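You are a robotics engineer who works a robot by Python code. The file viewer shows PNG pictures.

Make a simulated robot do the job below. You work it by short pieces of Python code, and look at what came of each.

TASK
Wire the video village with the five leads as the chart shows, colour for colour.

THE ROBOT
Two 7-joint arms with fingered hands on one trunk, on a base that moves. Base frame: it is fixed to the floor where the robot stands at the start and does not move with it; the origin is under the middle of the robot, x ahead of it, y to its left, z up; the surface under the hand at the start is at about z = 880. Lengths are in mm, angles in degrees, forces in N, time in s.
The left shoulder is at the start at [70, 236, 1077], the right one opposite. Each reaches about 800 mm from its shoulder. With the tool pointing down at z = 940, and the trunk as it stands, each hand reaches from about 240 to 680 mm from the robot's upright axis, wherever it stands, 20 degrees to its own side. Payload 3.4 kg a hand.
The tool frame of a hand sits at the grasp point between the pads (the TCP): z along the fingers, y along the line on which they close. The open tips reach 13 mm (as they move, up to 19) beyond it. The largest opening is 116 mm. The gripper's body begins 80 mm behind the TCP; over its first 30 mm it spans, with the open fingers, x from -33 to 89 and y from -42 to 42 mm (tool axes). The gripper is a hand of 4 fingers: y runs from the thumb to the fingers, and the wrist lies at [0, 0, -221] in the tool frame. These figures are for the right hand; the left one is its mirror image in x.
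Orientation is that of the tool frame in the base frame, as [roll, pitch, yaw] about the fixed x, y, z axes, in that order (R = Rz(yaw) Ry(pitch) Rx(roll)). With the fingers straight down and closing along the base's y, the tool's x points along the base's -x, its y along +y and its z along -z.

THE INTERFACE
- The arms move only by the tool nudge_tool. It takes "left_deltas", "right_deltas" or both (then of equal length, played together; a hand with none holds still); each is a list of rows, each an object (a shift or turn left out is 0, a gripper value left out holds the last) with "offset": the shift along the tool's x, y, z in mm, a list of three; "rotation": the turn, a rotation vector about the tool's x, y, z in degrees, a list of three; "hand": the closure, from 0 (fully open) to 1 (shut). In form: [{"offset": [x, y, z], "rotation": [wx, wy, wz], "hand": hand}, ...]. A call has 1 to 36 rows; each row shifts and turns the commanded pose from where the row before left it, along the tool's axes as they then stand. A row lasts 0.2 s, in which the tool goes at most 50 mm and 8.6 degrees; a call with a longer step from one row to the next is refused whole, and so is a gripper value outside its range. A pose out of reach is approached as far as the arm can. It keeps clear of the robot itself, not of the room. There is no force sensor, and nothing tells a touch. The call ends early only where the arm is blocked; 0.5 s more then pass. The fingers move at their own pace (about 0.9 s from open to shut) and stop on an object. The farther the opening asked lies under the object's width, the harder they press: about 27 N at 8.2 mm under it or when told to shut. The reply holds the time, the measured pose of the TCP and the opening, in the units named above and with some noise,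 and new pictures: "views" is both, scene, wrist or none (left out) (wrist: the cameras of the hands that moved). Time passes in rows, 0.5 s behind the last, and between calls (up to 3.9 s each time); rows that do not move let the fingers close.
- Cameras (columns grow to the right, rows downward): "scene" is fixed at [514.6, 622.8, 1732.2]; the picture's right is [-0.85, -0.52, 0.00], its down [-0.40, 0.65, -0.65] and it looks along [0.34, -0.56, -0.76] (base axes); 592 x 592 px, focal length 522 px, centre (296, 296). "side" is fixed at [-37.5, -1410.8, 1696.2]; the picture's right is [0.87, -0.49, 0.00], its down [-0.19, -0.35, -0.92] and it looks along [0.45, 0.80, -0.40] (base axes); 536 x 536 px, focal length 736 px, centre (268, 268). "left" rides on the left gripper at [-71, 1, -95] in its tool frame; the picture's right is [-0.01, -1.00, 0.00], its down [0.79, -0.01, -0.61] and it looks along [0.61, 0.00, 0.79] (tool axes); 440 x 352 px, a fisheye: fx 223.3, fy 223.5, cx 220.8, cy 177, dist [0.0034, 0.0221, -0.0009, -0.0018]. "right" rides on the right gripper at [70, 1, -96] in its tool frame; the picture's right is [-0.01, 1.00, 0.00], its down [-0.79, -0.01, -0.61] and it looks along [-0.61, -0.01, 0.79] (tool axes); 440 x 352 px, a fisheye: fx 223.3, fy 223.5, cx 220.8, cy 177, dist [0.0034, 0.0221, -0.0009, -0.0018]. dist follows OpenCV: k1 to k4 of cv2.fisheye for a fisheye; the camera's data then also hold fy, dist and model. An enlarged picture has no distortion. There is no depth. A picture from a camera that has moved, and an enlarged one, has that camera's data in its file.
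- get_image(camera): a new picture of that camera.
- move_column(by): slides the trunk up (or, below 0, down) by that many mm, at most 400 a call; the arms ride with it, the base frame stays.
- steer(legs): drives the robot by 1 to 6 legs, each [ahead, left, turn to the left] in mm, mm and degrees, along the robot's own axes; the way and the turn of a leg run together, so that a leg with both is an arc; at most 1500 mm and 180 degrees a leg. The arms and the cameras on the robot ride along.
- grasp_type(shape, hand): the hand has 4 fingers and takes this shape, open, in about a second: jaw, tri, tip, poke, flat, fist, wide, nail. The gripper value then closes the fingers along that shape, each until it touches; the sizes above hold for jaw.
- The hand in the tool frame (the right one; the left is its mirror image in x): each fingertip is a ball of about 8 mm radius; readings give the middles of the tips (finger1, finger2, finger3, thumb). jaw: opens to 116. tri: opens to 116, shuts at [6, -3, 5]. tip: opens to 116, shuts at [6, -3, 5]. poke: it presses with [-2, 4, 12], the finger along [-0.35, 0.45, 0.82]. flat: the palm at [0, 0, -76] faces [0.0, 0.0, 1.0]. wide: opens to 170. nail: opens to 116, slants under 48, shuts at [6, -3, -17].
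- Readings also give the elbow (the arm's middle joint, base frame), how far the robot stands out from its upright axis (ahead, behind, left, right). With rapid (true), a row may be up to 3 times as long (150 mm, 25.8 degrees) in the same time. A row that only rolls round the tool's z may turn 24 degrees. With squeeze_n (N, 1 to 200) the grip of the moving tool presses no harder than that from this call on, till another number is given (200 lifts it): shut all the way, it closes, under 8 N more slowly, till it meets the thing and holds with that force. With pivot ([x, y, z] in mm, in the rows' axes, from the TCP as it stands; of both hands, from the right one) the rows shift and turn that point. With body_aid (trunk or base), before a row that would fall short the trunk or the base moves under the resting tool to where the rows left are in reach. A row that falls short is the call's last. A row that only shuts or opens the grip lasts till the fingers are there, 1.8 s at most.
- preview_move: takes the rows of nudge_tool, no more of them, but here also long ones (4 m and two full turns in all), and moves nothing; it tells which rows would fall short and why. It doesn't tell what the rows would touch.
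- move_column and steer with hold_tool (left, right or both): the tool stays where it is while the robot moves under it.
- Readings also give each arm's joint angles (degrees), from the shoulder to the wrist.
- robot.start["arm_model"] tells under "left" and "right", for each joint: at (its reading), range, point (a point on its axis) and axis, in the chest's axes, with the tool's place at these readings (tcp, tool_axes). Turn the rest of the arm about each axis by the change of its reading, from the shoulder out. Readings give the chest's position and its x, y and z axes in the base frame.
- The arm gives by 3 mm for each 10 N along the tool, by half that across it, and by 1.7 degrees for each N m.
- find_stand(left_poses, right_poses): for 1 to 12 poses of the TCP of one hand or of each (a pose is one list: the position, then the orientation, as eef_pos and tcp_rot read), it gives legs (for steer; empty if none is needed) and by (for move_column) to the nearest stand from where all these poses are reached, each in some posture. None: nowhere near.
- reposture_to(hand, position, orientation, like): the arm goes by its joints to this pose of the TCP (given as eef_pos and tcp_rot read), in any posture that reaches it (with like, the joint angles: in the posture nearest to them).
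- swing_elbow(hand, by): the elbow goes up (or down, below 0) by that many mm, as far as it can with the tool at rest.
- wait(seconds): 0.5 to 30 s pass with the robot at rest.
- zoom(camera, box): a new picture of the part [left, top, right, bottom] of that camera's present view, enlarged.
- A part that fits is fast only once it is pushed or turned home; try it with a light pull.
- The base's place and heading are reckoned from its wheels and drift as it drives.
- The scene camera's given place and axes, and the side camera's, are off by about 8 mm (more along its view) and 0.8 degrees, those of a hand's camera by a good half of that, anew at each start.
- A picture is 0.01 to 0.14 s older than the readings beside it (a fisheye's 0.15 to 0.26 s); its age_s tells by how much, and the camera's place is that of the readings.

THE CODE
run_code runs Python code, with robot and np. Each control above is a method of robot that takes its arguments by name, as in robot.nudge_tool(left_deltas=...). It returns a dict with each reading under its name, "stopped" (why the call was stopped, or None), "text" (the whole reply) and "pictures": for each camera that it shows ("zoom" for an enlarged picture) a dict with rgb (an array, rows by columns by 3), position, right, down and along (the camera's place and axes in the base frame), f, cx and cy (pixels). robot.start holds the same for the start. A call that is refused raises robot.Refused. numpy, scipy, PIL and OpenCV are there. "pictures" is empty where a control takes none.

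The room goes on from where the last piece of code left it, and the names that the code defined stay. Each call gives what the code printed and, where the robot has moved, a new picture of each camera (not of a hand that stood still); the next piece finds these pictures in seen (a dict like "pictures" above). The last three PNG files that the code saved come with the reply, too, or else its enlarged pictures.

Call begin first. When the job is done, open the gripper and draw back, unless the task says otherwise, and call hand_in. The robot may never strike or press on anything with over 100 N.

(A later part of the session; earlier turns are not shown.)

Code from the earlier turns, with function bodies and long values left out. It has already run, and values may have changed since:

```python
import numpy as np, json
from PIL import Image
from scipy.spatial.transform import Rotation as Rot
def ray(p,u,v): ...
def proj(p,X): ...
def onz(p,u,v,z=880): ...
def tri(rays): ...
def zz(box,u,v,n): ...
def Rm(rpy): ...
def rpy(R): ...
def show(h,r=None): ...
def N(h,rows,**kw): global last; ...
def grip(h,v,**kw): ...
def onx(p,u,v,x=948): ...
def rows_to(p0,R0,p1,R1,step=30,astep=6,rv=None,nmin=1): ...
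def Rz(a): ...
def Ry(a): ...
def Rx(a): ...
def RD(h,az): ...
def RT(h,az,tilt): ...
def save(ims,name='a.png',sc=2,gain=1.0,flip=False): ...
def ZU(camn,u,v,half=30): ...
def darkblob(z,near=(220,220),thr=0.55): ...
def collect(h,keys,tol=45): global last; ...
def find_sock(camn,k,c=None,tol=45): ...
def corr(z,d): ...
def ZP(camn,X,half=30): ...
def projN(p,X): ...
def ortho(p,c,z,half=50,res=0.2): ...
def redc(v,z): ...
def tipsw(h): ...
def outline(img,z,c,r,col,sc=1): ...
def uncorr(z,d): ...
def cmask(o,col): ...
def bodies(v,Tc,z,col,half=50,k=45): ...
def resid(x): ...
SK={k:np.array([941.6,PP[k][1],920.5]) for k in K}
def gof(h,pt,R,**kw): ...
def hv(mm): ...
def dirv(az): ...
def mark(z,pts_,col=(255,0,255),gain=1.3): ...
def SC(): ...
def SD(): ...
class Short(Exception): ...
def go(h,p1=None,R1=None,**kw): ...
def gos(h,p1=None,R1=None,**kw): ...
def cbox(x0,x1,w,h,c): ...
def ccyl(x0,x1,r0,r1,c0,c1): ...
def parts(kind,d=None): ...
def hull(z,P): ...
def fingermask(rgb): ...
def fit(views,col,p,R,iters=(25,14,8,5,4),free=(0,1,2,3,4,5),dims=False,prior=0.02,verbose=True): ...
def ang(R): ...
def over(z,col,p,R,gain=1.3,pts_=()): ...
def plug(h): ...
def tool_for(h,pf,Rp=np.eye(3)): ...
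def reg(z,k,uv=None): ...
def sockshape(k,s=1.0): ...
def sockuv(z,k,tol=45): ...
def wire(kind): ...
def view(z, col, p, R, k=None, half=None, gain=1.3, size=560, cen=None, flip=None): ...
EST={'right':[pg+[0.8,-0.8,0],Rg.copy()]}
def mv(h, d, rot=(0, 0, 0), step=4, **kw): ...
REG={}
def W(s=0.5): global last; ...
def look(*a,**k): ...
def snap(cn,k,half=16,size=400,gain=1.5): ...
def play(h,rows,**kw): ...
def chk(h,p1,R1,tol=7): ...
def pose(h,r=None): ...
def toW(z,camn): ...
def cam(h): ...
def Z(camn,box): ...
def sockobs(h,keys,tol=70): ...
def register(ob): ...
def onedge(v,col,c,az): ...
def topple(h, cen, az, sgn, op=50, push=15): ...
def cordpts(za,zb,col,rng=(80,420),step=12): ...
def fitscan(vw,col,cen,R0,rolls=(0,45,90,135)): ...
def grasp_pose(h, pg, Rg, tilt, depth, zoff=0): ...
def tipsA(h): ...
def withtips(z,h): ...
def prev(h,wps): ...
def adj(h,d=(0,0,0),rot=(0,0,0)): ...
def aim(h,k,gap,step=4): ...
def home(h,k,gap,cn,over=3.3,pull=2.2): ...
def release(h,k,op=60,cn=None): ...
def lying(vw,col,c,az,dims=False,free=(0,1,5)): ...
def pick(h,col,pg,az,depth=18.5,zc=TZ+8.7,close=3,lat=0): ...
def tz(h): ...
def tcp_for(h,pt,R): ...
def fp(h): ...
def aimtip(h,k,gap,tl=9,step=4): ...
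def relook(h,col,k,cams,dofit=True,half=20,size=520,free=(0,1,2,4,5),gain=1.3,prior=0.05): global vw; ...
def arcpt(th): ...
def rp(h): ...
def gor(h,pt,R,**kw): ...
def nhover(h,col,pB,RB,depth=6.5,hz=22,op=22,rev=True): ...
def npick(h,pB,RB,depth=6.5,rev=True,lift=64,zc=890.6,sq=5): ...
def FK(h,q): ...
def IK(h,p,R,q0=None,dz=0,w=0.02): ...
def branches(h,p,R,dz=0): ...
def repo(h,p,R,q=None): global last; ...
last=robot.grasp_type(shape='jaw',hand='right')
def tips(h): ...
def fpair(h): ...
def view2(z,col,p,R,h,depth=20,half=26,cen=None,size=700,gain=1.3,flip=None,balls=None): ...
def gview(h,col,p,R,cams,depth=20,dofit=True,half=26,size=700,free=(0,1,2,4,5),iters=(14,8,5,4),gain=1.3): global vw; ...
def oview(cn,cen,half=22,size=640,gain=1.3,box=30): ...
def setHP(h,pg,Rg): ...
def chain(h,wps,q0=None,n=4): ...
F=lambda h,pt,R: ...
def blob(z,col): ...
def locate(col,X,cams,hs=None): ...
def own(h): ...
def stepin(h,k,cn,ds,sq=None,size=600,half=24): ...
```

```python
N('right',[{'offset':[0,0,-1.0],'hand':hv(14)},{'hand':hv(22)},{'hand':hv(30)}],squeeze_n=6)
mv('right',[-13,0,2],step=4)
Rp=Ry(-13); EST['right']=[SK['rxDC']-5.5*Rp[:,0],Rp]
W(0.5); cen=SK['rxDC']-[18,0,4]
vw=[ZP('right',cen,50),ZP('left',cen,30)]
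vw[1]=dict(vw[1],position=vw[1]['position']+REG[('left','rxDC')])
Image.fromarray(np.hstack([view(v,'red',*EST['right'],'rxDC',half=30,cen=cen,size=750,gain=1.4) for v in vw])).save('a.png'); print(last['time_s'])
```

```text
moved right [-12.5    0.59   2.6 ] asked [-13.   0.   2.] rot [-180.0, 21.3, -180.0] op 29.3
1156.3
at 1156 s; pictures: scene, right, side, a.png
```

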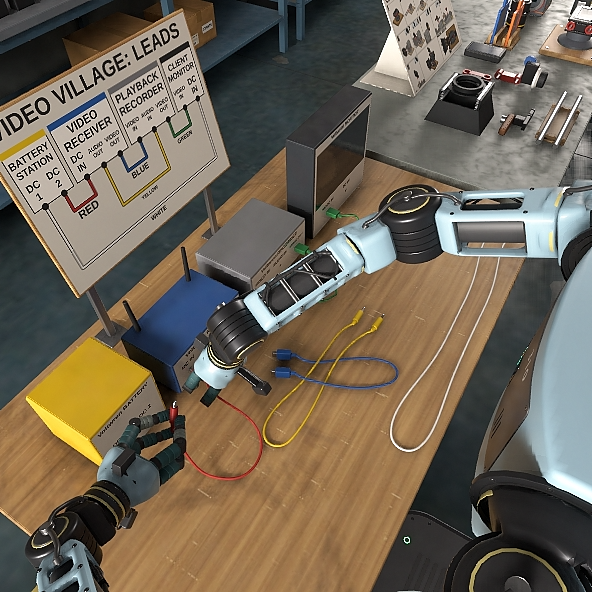

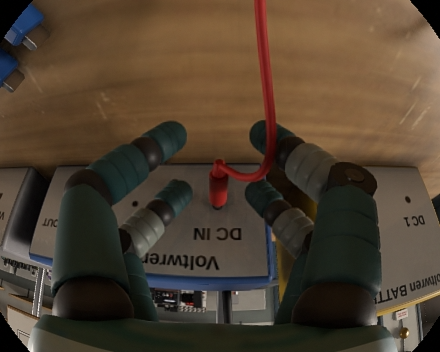

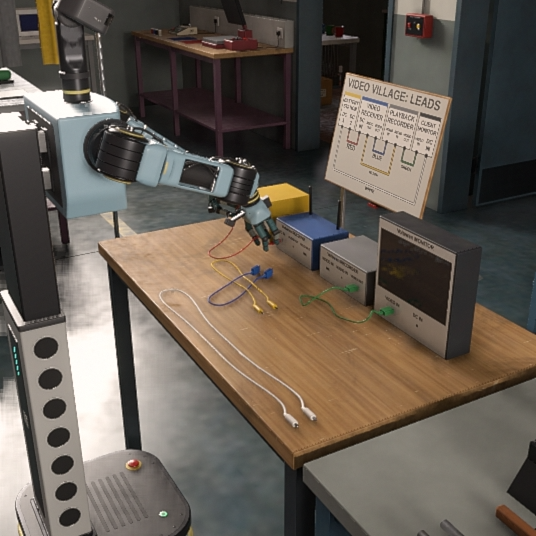

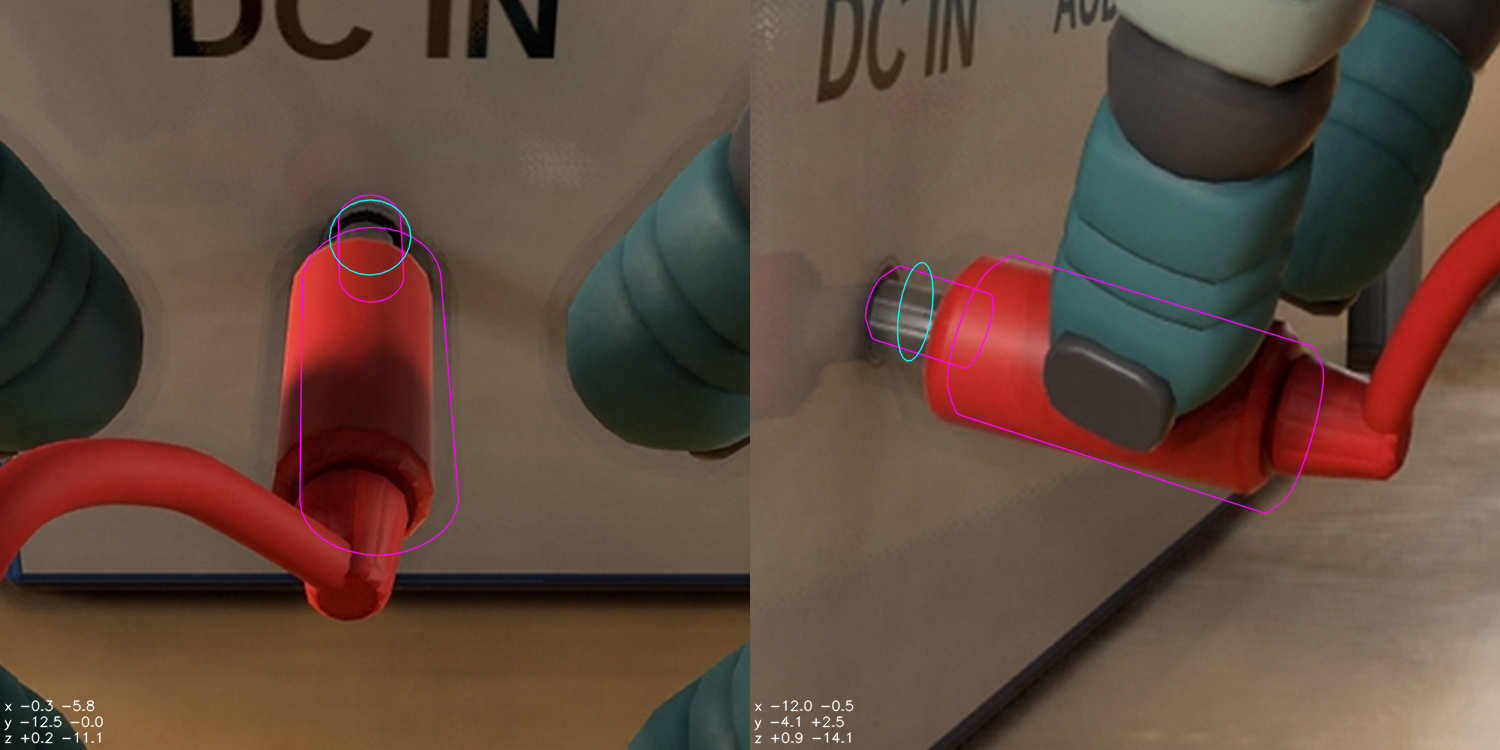

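```python
REG[('left','rxDC')]=REG[('left','rxDC')]+np.array([-2.4,-0.8,0])
Rp=Rz(-3)@Ry(-9.5); EST['right']=[SK['rxDC']-6*Rp[:,0]+[0,0,-0.5],Rp]
tgt=EST['right'][0]-20*Rp[:,0]; d=tgt-fpair('right').mean(0); print(d)
E=EST.pop('right'); mv('right',d,step=4); grip('right',hv(19)); EST['right']=E
def gv(h,col,k,cams,depth=20,half=28,size=750):
    global vw
    W(0.6); p,R=EST[h]; cen=p-14*R[:,0]; vw=[]
    for cn in cams:
        z=ZP(cn,cen,50 if cn==h else 30)
        if (cn,k) in REG and cn!=h: z=dict(z,position=z['position']+REG[(cn,k)])
        vw.append(z)
    Image.fromarray(np.hstack([view2(v,col,p,R,h,depth,half,cen=cen,size=size,gain=1.4) for v in vw])).save('a.png'); print(last['time_s'],last[h+'_fingertips'])
gv('right','red','rxDC',['right','left'])
```

```text
[  5.41  -0.6  -10.06]
moved right [ 5.9 -0.9 -9. ] asked [  5.41  -0.6  -10.06] rot [-179.7, 21.2, 179.9] op 29.3
1159.1 [[18.7, 18.3, 4.9], [-18.8, 16.9, 4.8], [-18.8, -16.7, 3.9], [18.6, -17.2, 4.5]]
at 1159 s; pictures: scene, right, side, a.png
```

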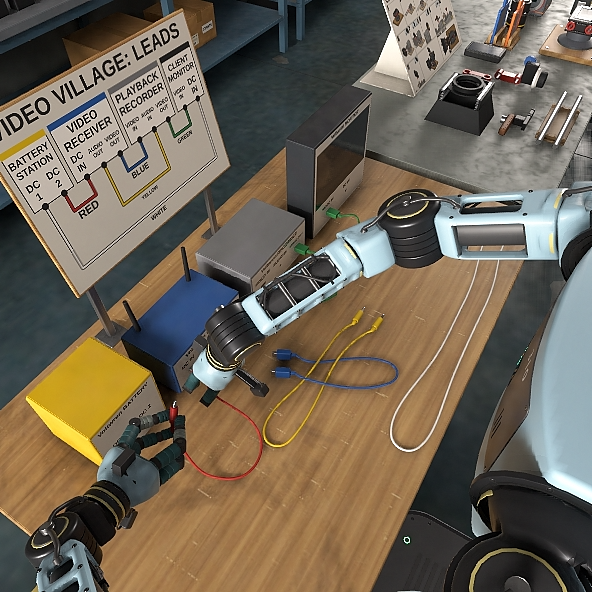

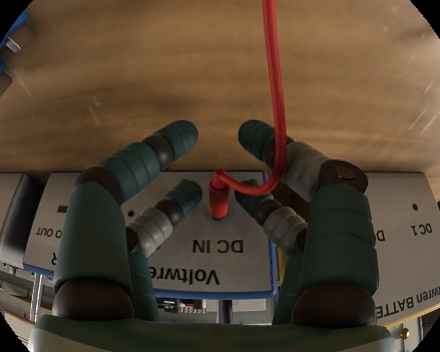

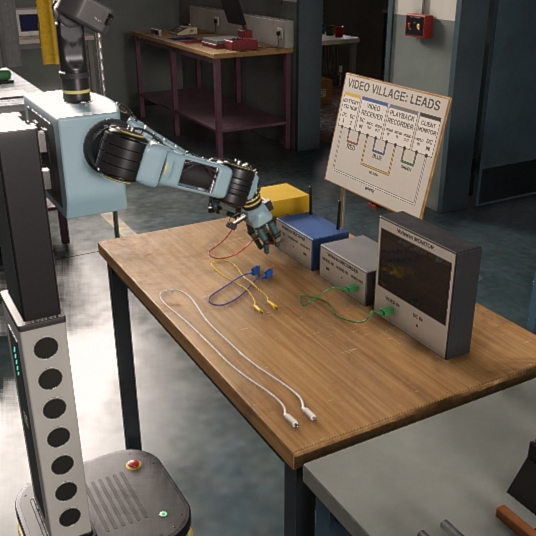

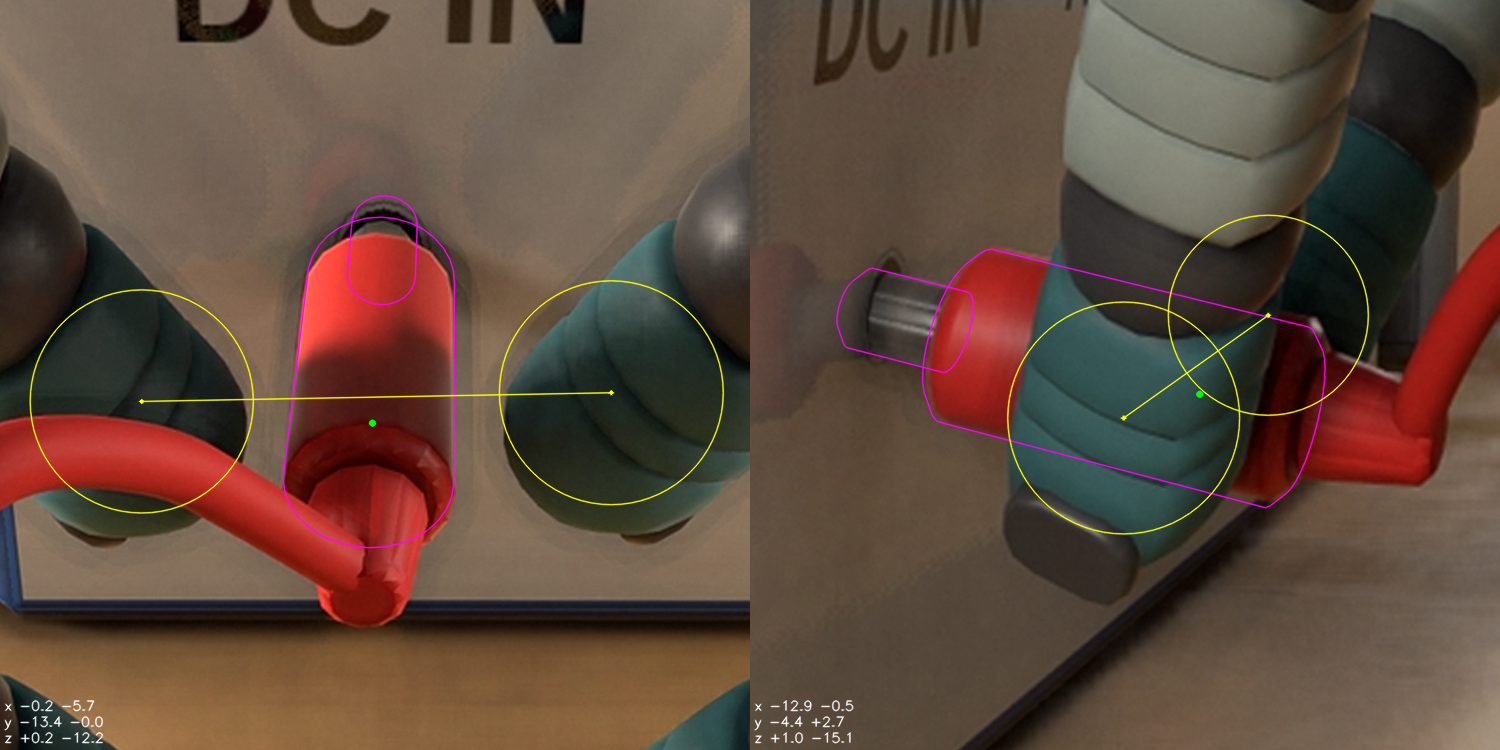

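```python
E=EST.pop('right'); mv('right',[-0.3,0,-2.2],step=2); EST['right']=E
grip('right',1,squeeze_n=8)
def pivot(h,piv,rot,step=3,d=(0,0,0),**kw):
    p,R=pose(h); dR=Rot.from_rotvec(rot,degrees=True).as_matrix()
    play(h,rows_to(p,R,piv+dR@(p-piv)+d,dR@R,step,2.5),**kw)
    if h in EST: EST[h]=[piv+dR@(EST[h][0]-piv)+d,dR@EST[h][1]]
pivot('right',SK['rxDC']+[1,0,0],Rot.from_matrix(EST['right'][1].T).as_rotvec(degrees=True))
gv('right','red','rxDC',['right','left'])
```

```text
moved right [-0.7 -0.8 -3.2] asked [-0.3  0.  -2.2] rot [-179.8, 21.2, 179.9] op 16.9
1164.8 [[18.9, 7.0, 5.9], [-18.9, 10.4, 5.3], [-18.9, -11.1, 5.1], [18.6, -3.6, 6.3]]
at 1168 s; pictures: scene, right, side, a.png
```

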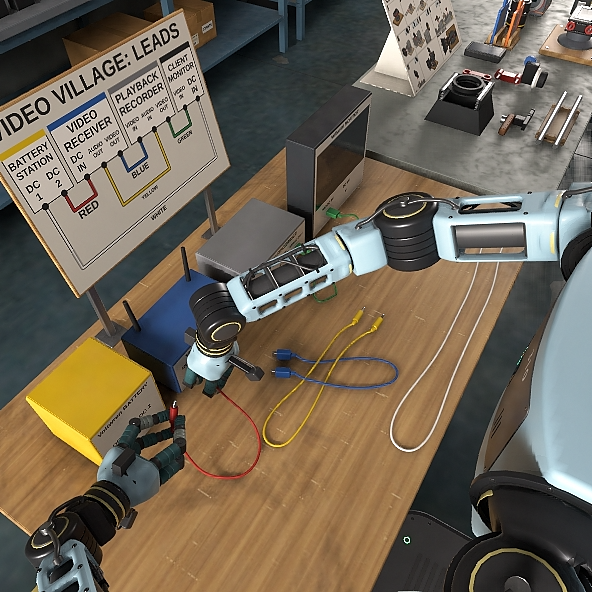

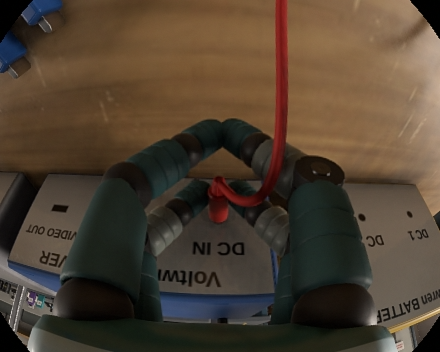

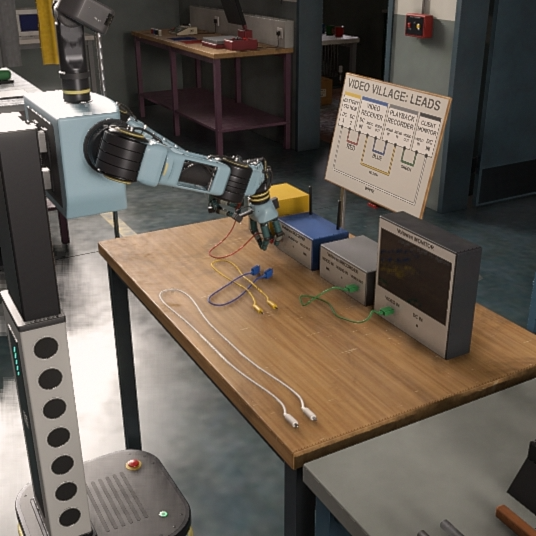

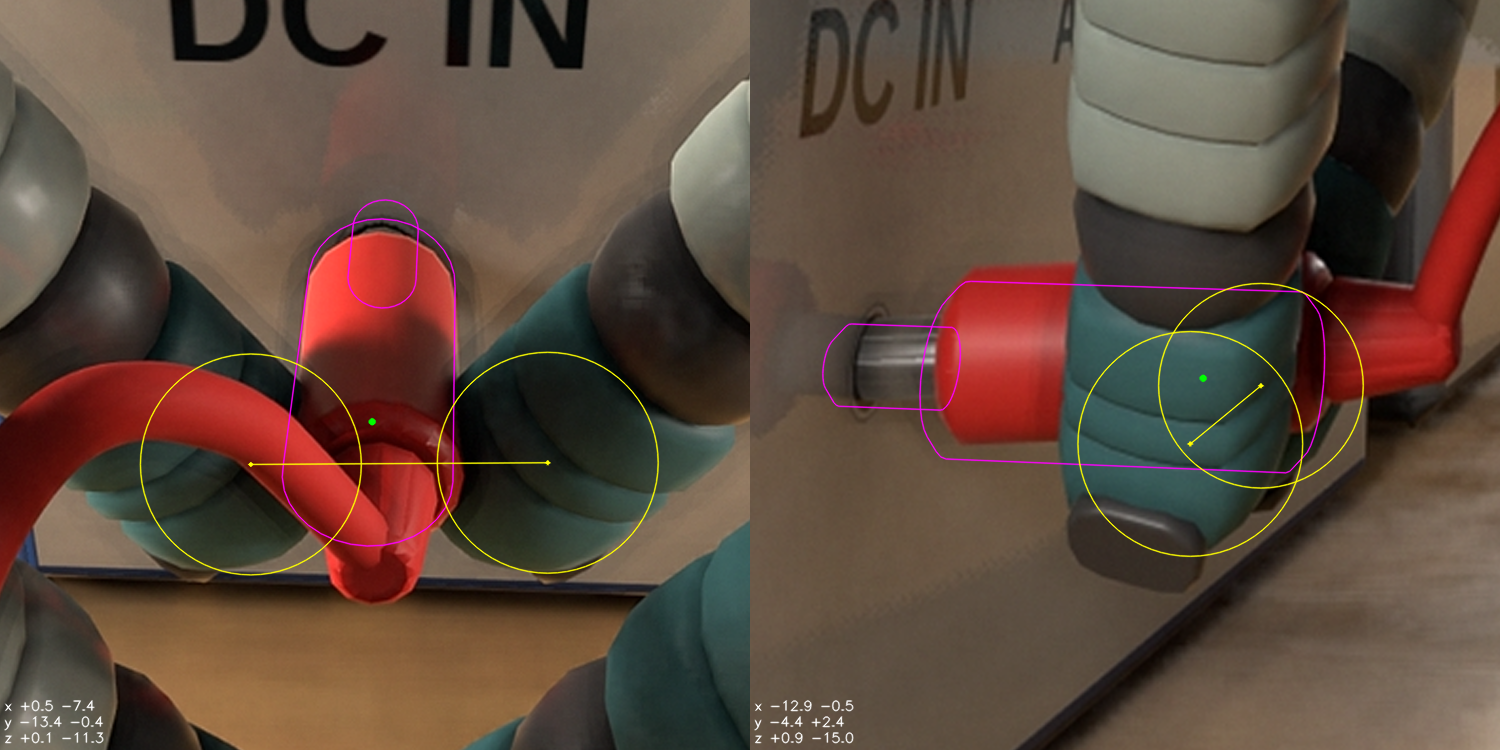

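```python
N('right',[{'hand':hv(12)},{'hand':hv(16)},{'hand':hv(16)}])
E=EST.pop('right'); mv('right',[0.5,0,-2.0],step=2)
Rp=Ry(-9.5); EST['right']=[SK['rxDC']-6*Rp[:,0]+[0,0,-0.5],Rp]
gv('right','red','rxDC',['right','left'])
```

```text
moved right [ 1.6  0.3 -0.8] asked [ 0.5  0.  -2. ] rot [179.8, 11.7, -177.1] op 15.1
1172.8 [[19.0, 15.8, 4.9], [-19.4, 16.5, 4.3], [-19.2, -16.3, 4.2], [18.9, -15.5, 5.6]]
at 1173 s; pictures: scene, right, side, a.png
```

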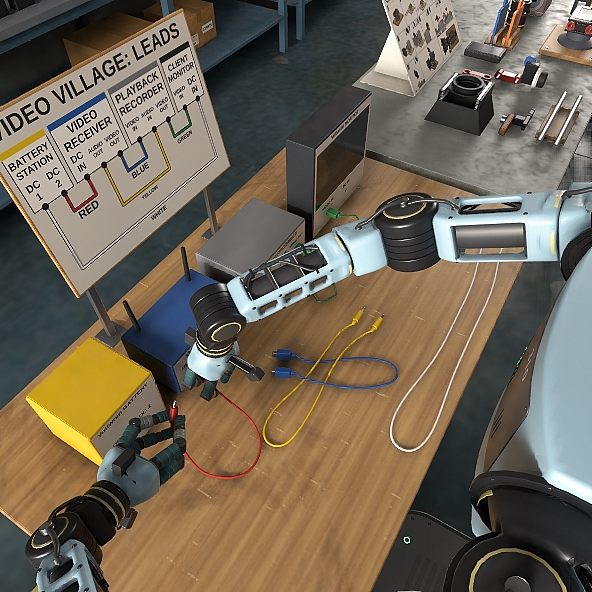

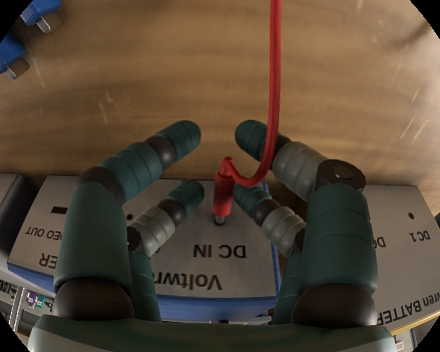

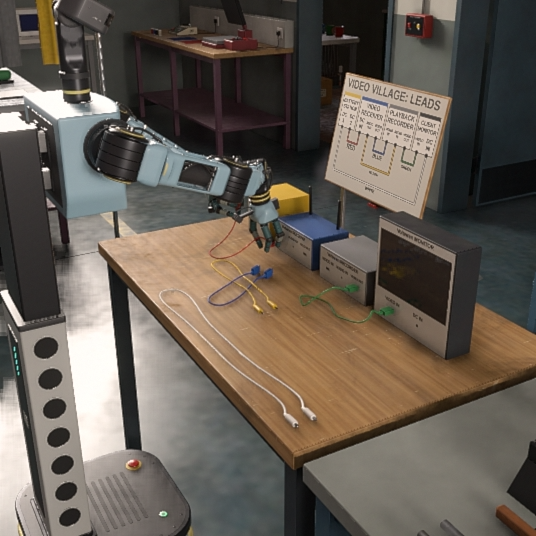

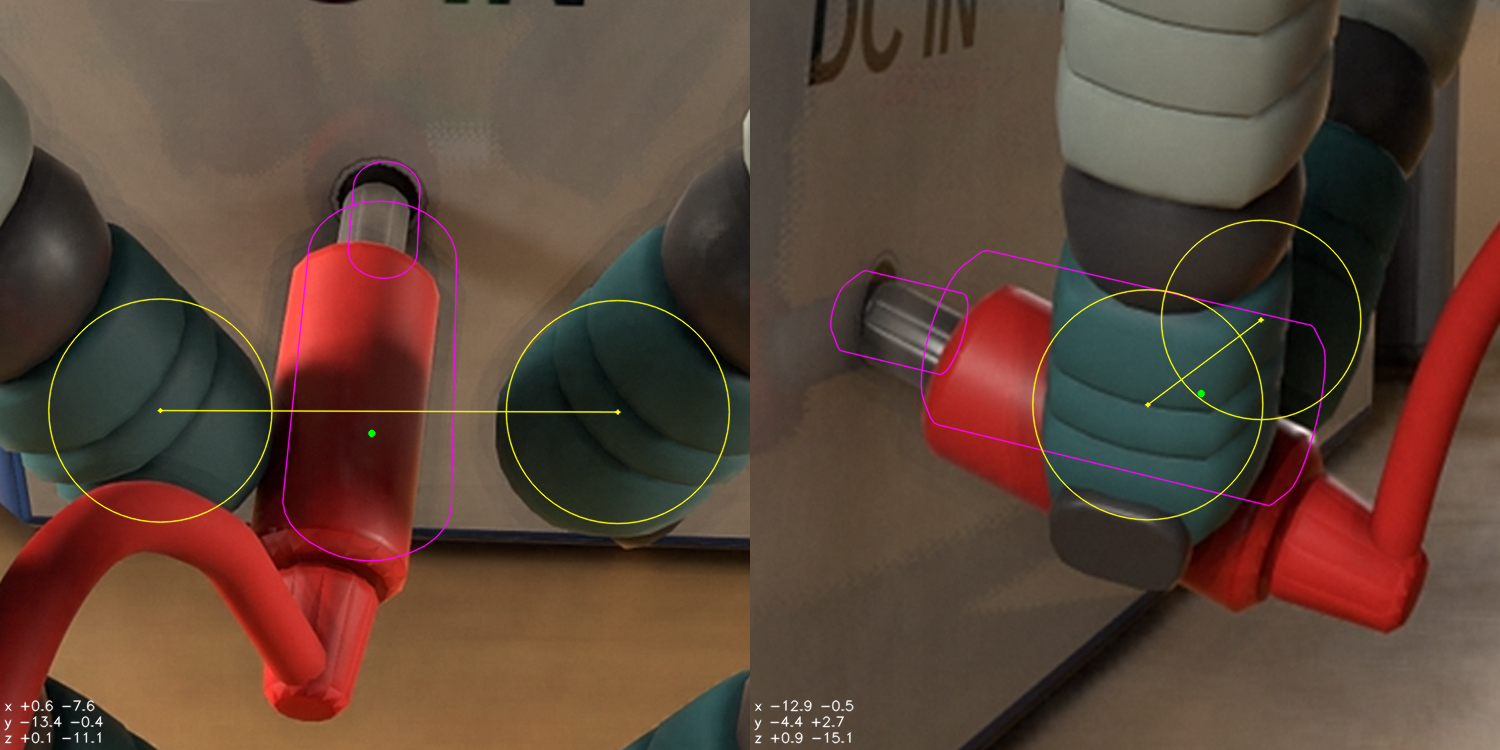

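```python
Rp=Rz(-6)@Ry(-21); EST.pop('right')
pivot('right',fpair('right').mean(0),[0,-14,0],d=np.array([2.3,1.5,-4.6]),step=2)
EST['right']=[SK['rxDC']-7*Rp[:,0]+[0,0,-0.7],Rp]
gv('right','red','rxDC',['right','left'])
```

```text
1175.2 [[19.0, 15.8, 4.9], [-19.4, 16.5, 4.3], [-19.2, -16.3, 4.2], [18.9, -15.5, 5.6]]
at 1175 s; pictures: scene, right, side, a.png
```

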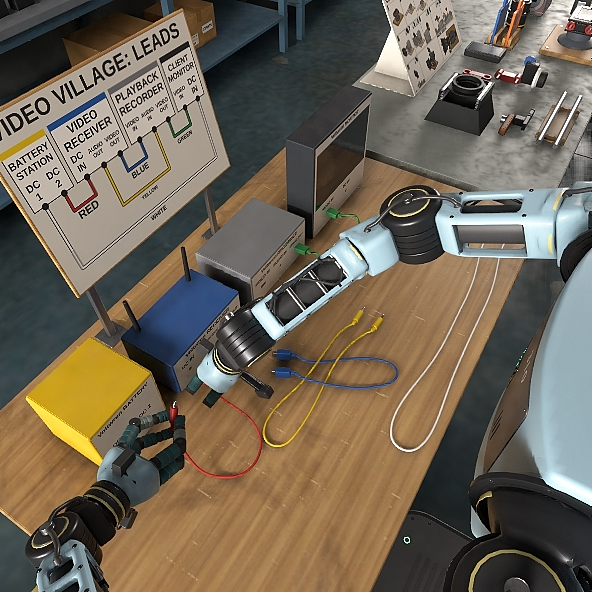

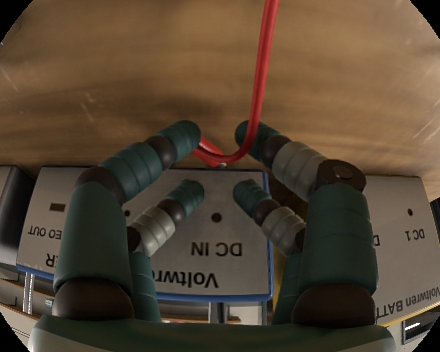

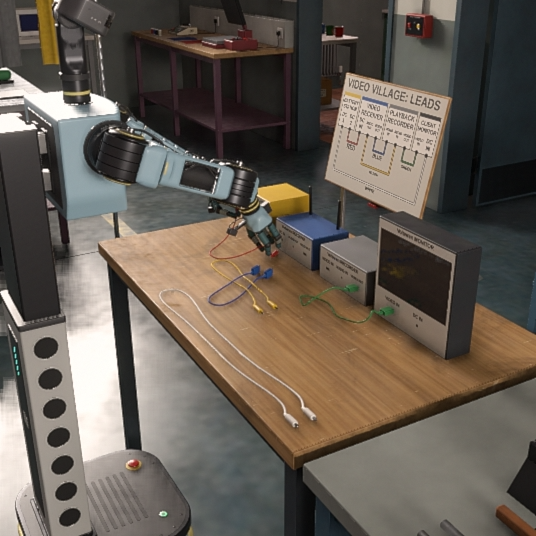

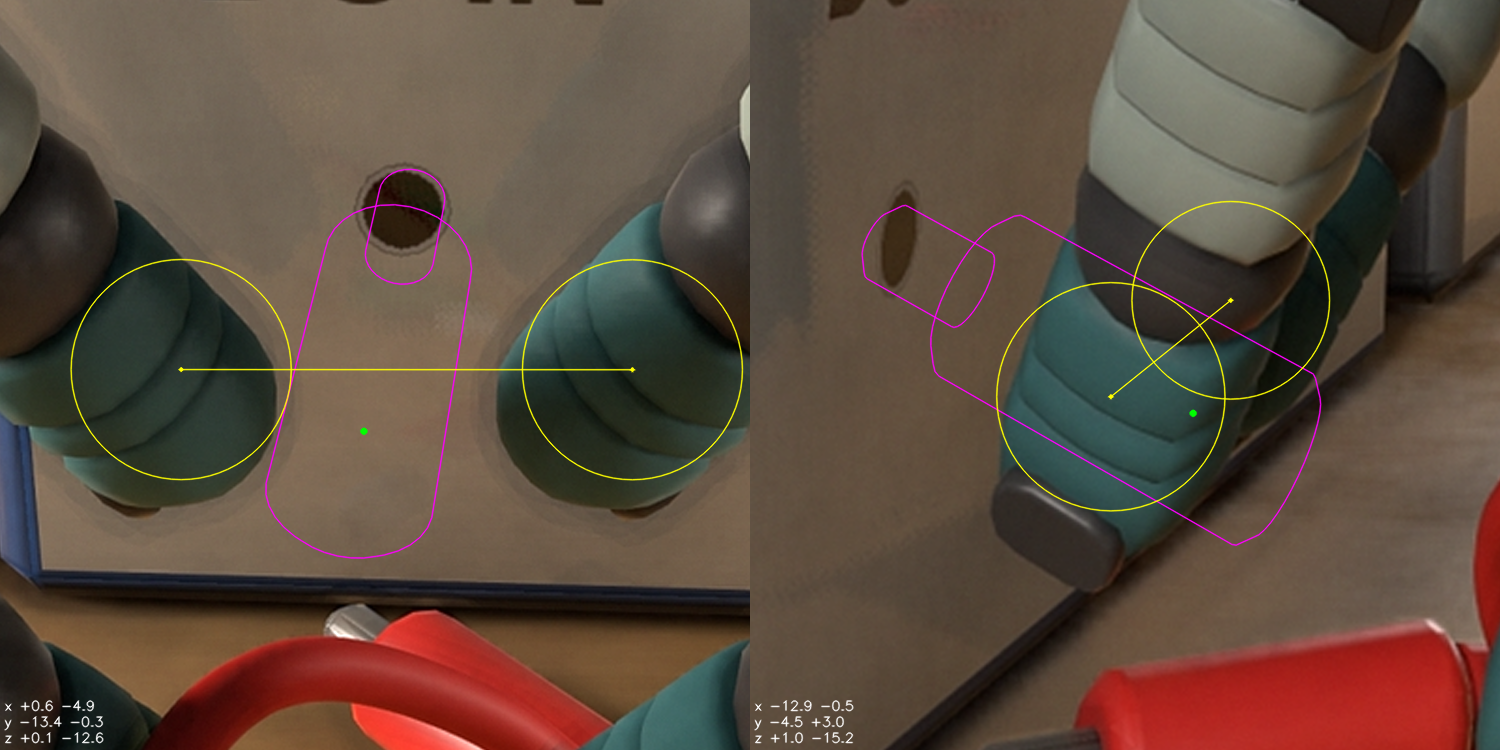

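```python
EST.pop('right',None)
N('left',[{'offset':[0,0,0]}],squeeze_n=12)
N('right',[{'hand':hv(w)} for w in (30,50,70,90)],squeeze_n=200)
p,R=pose('right'); go('right',p+[-15,-5,60],None,step=10); W(0.6); a=cam('right')
save([a],'a.png',2,flip=True)
```

```text
at 1181 s; pictures: scene, right, side, a.png
```

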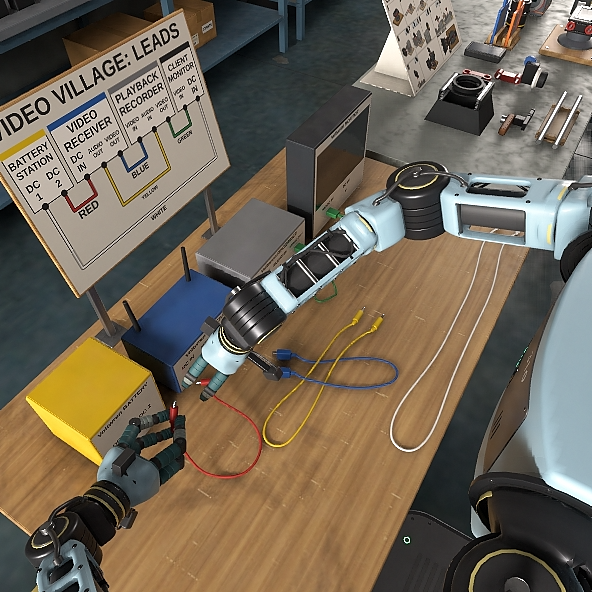

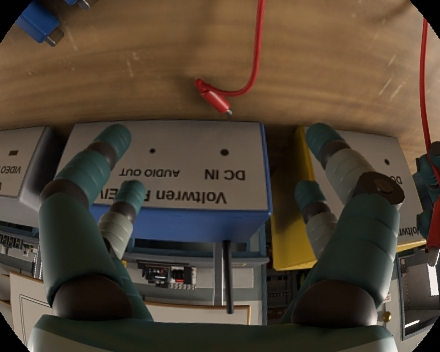

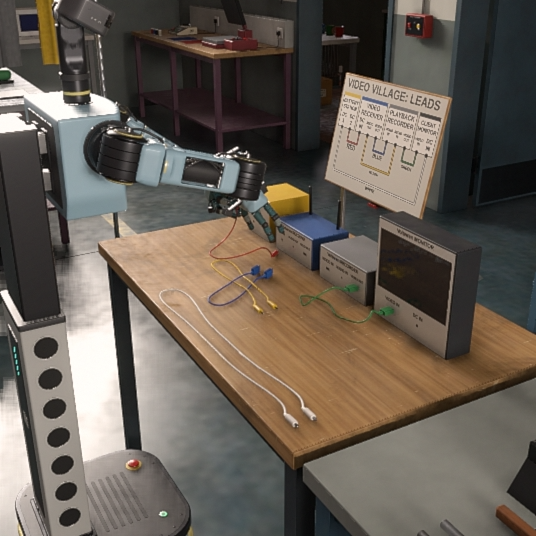

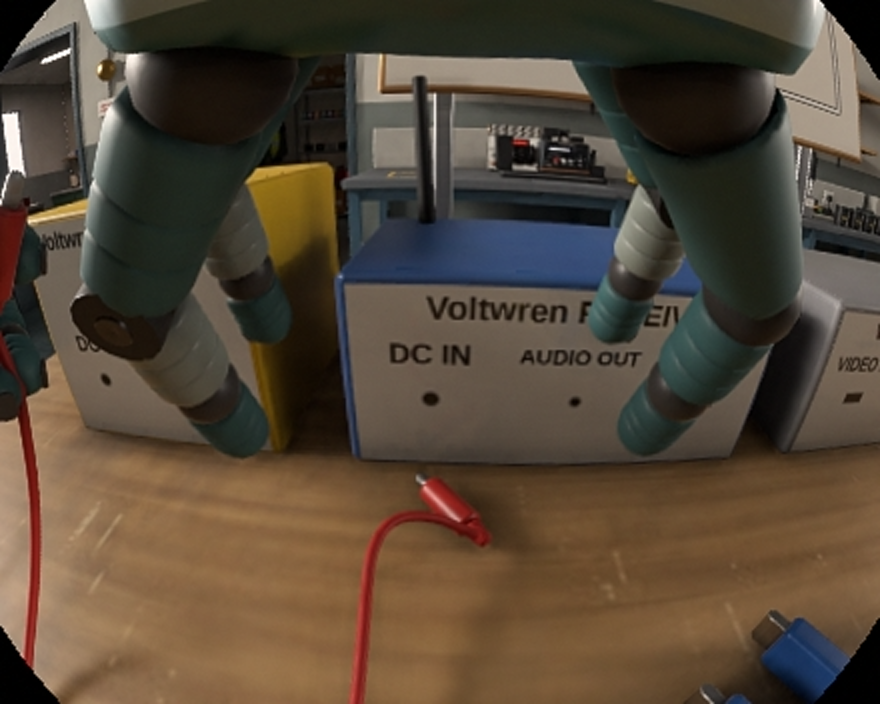

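```python
Rg_=RT('right',-132,-70)
wps=[F('right',[810,230,1060],RT('right',-30,10)),F('right',[760,220,1060],RT('right',-90,-20)),F('right',[700,280,1010],Rg_),F('right',[770,394,930],Rg_)]
chain('right',wps)
for w in wps[:2]: go('right',*w)
gof('left',[820,420,1100],RT('left',-86,72),step=15); gof('left',[790,410,1250],RT('left',-90,75),step=12); gof('left',[785,397,1340],RT('left',-90,75),step=8)
go('right',*wps[2]); grip('right',hv(40)); show('right'); show('left'); print(last['left_fingertips'])
```

```text
[ 793.  240. 1061.] [ 84.  15. -87.  95.  75. -95.  19.] err 0.0 margin 20 elb [ 676.  -34. 1271.]
[ 760.  236. 1071.] [ 77.  34. -79. 108.  86. -77.  73.] err 0.0 margin 23 elb [ 644. -120. 1249.]
[ 702.  282. 1029.] [  9.  42. -62. 135. -12. -37. 131.] err 0.1 margin 8 elb [ 454. -157. 1084.]
[772. 396. 949.] [ 14.  12. -62.  97. -14. -27. 124.] err 0.0 margin 18 elb [ 485.  -26. 1038.]
right [703.2, 282.4, 1030.0] [179.4, -70.0, 48.7] op 39.7 J [0.2, 37.9, -53.5, 135.5, -5.4, -36.6, 118.5] elb [424.5, -141.6, 1067.3] stop None
left [786.1, 406.5, 1321.2] [179.0, -75.4, -89.3] op 0.1 J [109.5, 72.7, -98.5, 100.2, -12.9, 66.6, 17.0] elb [506.7, 733.6, 1329.3] stop None
[[-19.3, 9.0, 5.4], [18.1, 12.3, 4.9], [18.6, -9.0, 5.1], [-19.0, -5.4, 6.2]]
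at 1199 s; pictures: scene, right, left, side
```

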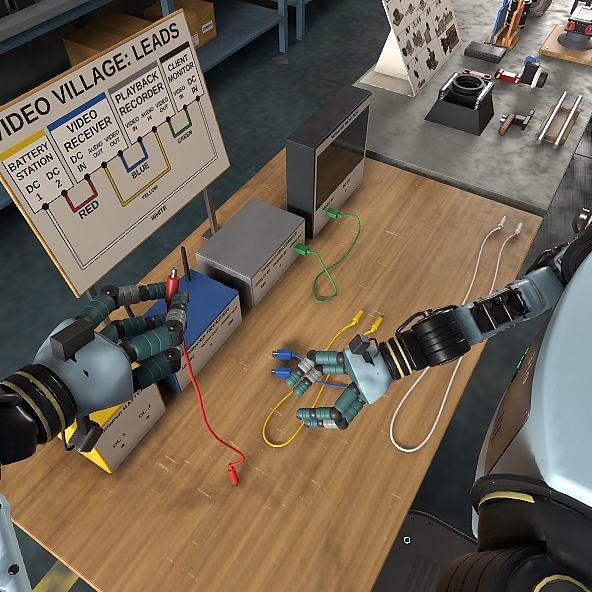

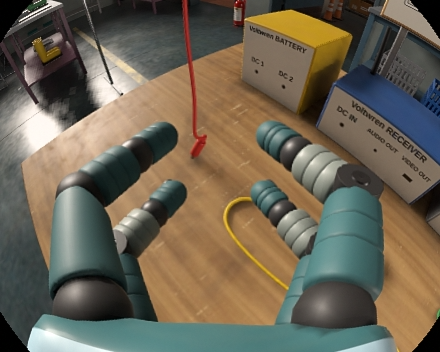

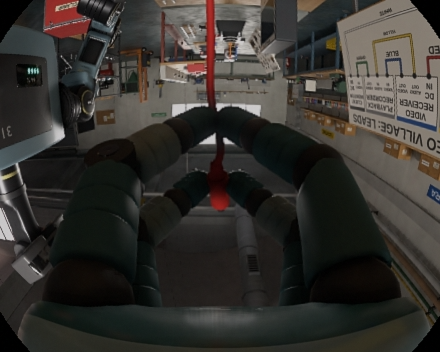

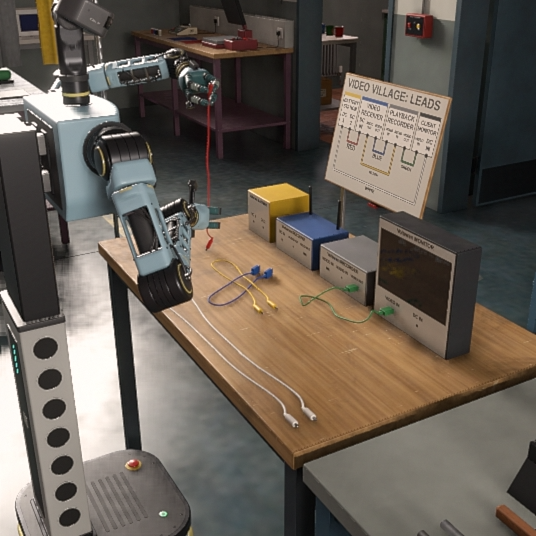

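```python
X=np.array([755,400,905.]); P,res,zs=locate('red',X,['right','scene','side']); print(P,res)
mv('left',[0,0,28],step=1.2); W(1.5)
for i in range(3):
    P,res,z2=locate('red',P,['right','scene','side']); print(P,res)
Image.fromarray(np.hstack([view(v,None,P,np.eye(3),half=45,cen=P,size=560) for v in z2])).save('a.png')
```

```text
[764.16 395.15 901.66] [1.66, 0.84, 1.29]
moved left [ 1.1  1.5 28.7] asked [ 0.  0. 28.] rot [179.1, -75.3, -89.3] op 0.1
[771.95 400.52 916.1 ] [7.4, 2.73, 4.97]
[776.07 400.8  914.75] [6.3, 1.67, 4.97]
[778.32 400.77 915.45] [1.86, 1.34, 2.73]
at 1211 s; pictures: scene, left, side, a.png
```

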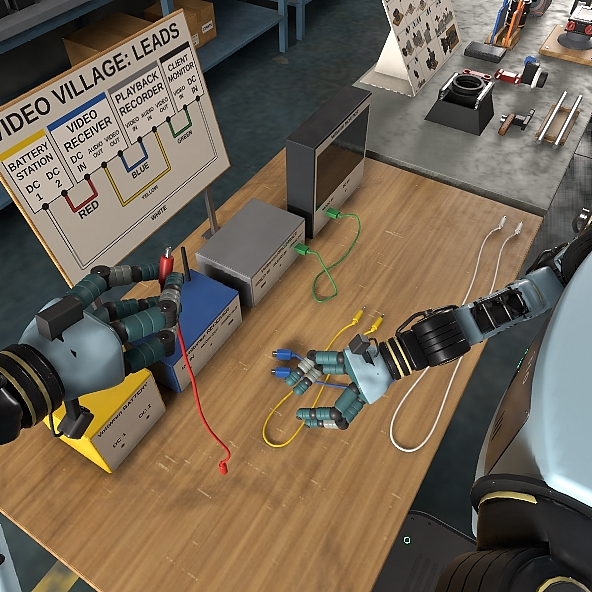

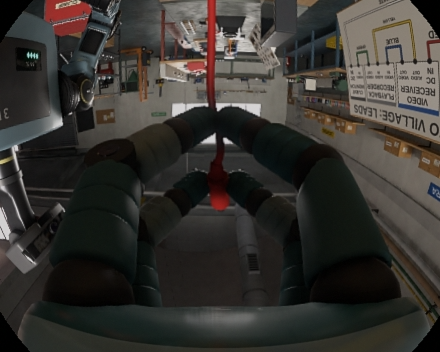

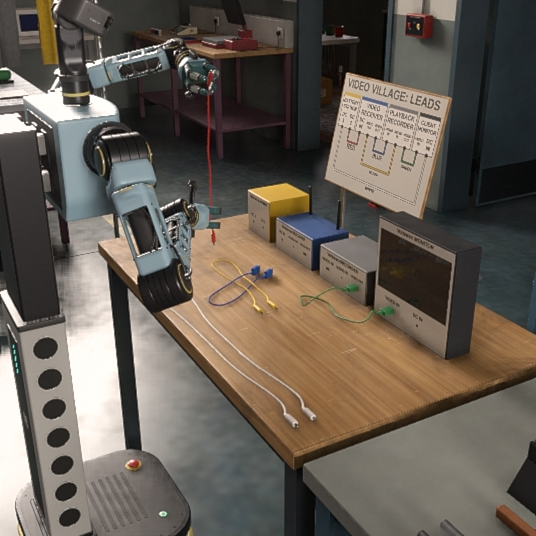

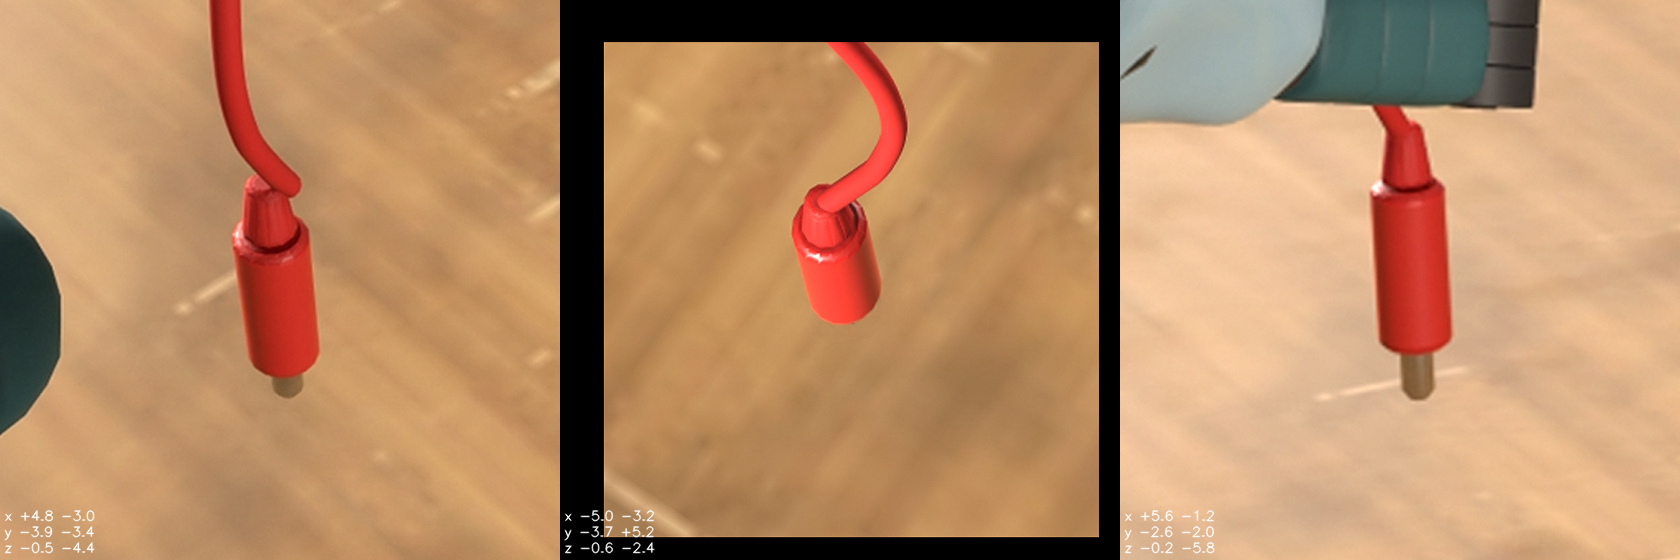

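```python
mv('left',[0,0,-13],step=1.0); W(1.5); mv('left',[0,0,12],step=0.8); W(1)
for i in range(2):
    P,res,z2=locate('red',P,['right','scene','side']); print(P,res)
pA,RA=fit(z2,'red',P-[0,0,14],Rz(-132)@Ry(90),iters=(25,14,8,5,4),free=(0,1,2,4,5)); print(RA[:,0])
Image.fromarray(np.hstack([view(v,'red',pA,RA,half=35,cen=P,size=500) for v in z2])).save('b.png')
```

```text
moved left [ -1.1  -2.4 -13.5] asked [  0.   0. -13.] rot [179.1, -75.4, -89.4] op 0.1
moved left [-0.   1.1 13.3] asked [ 0.  0. 12.] rot [179.1, -75.4, -89.4] op 0.1
[775.27 399.52 914.15] [1.94, 1.84, 2.58]
[775.28 399.64 914.16] [1.81, 1.82, 2.5]
red front [776.45 398.44 903.67] az -3.2 pitch(up) -89.4 roll 128.8 n [12 96 85] rms 0.25 
[ 0.01 -0.   -1.  ]
at 1220 s; pictures: scene, side, b.png
```

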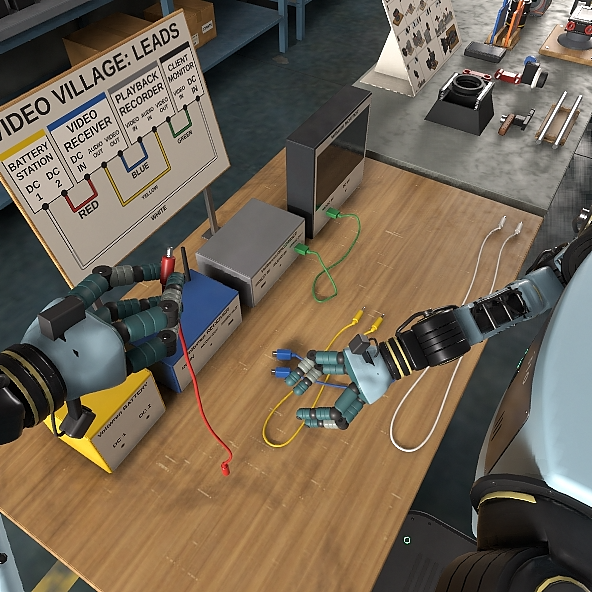

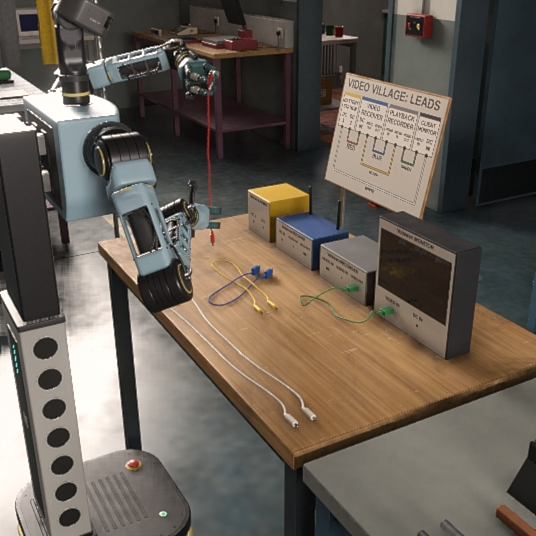

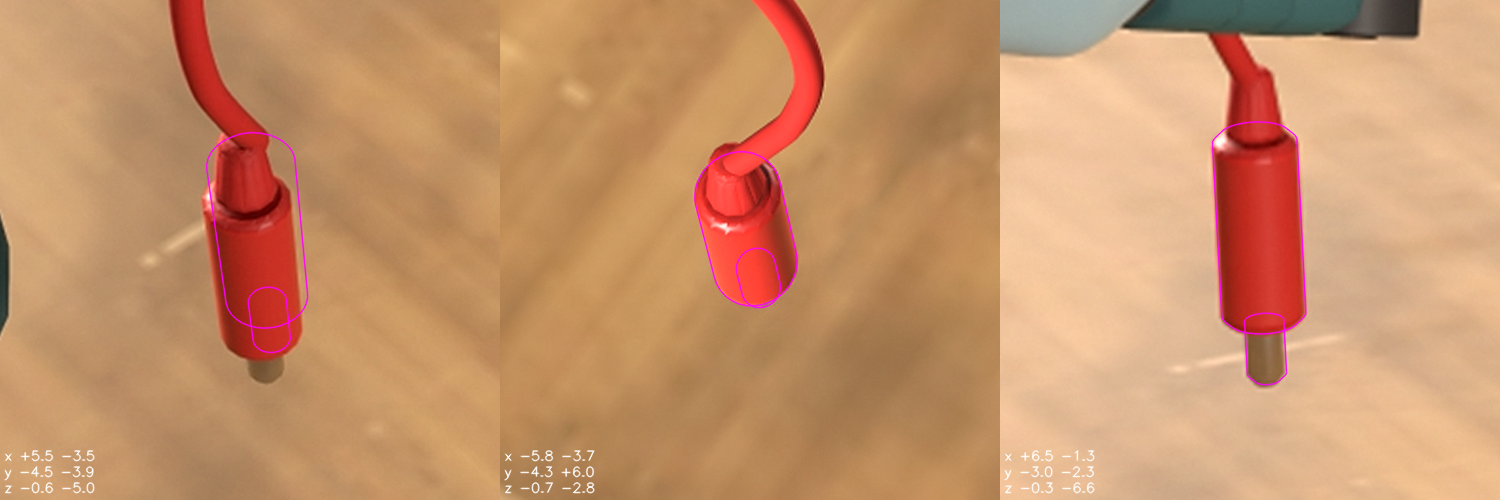

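```python
pt=pA-20*RA[:,0]; hd=dirv(48)
gof('right',pt-60*hd+[0,0,25],Rg_,step=15); gof('right',pt-25*hd,Rg_,step=8); gof('right',pt-7*hd,Rg_,step=4); grip('right',hv(30)); show('right')
_=gview('right','red',pA,RA,['right','scene','side'],half=32,dofit=False,size=620)
```

```text
right [773.5, 393.2, 943.6] [-179.3, -70.1, 46.7] op 29.8 J [9.7, 10.7, -58.1, 97.3, -11.1, -25.5, 116.8] elb [466.5, -17.2, 1029.1] stop None
pinch depth 21.1 lateral 0.9 beyond axis -8.9 rel tilt 20.2 yaw 0.7 [[18.3, 23.4, 3.8], [-18.5, 22.9, 3.5], [-18.9, -22.1, 4.1], [19.1, -23.4, 4.7]]
at 1228 s; pictures: scene, right, side, a.png
```

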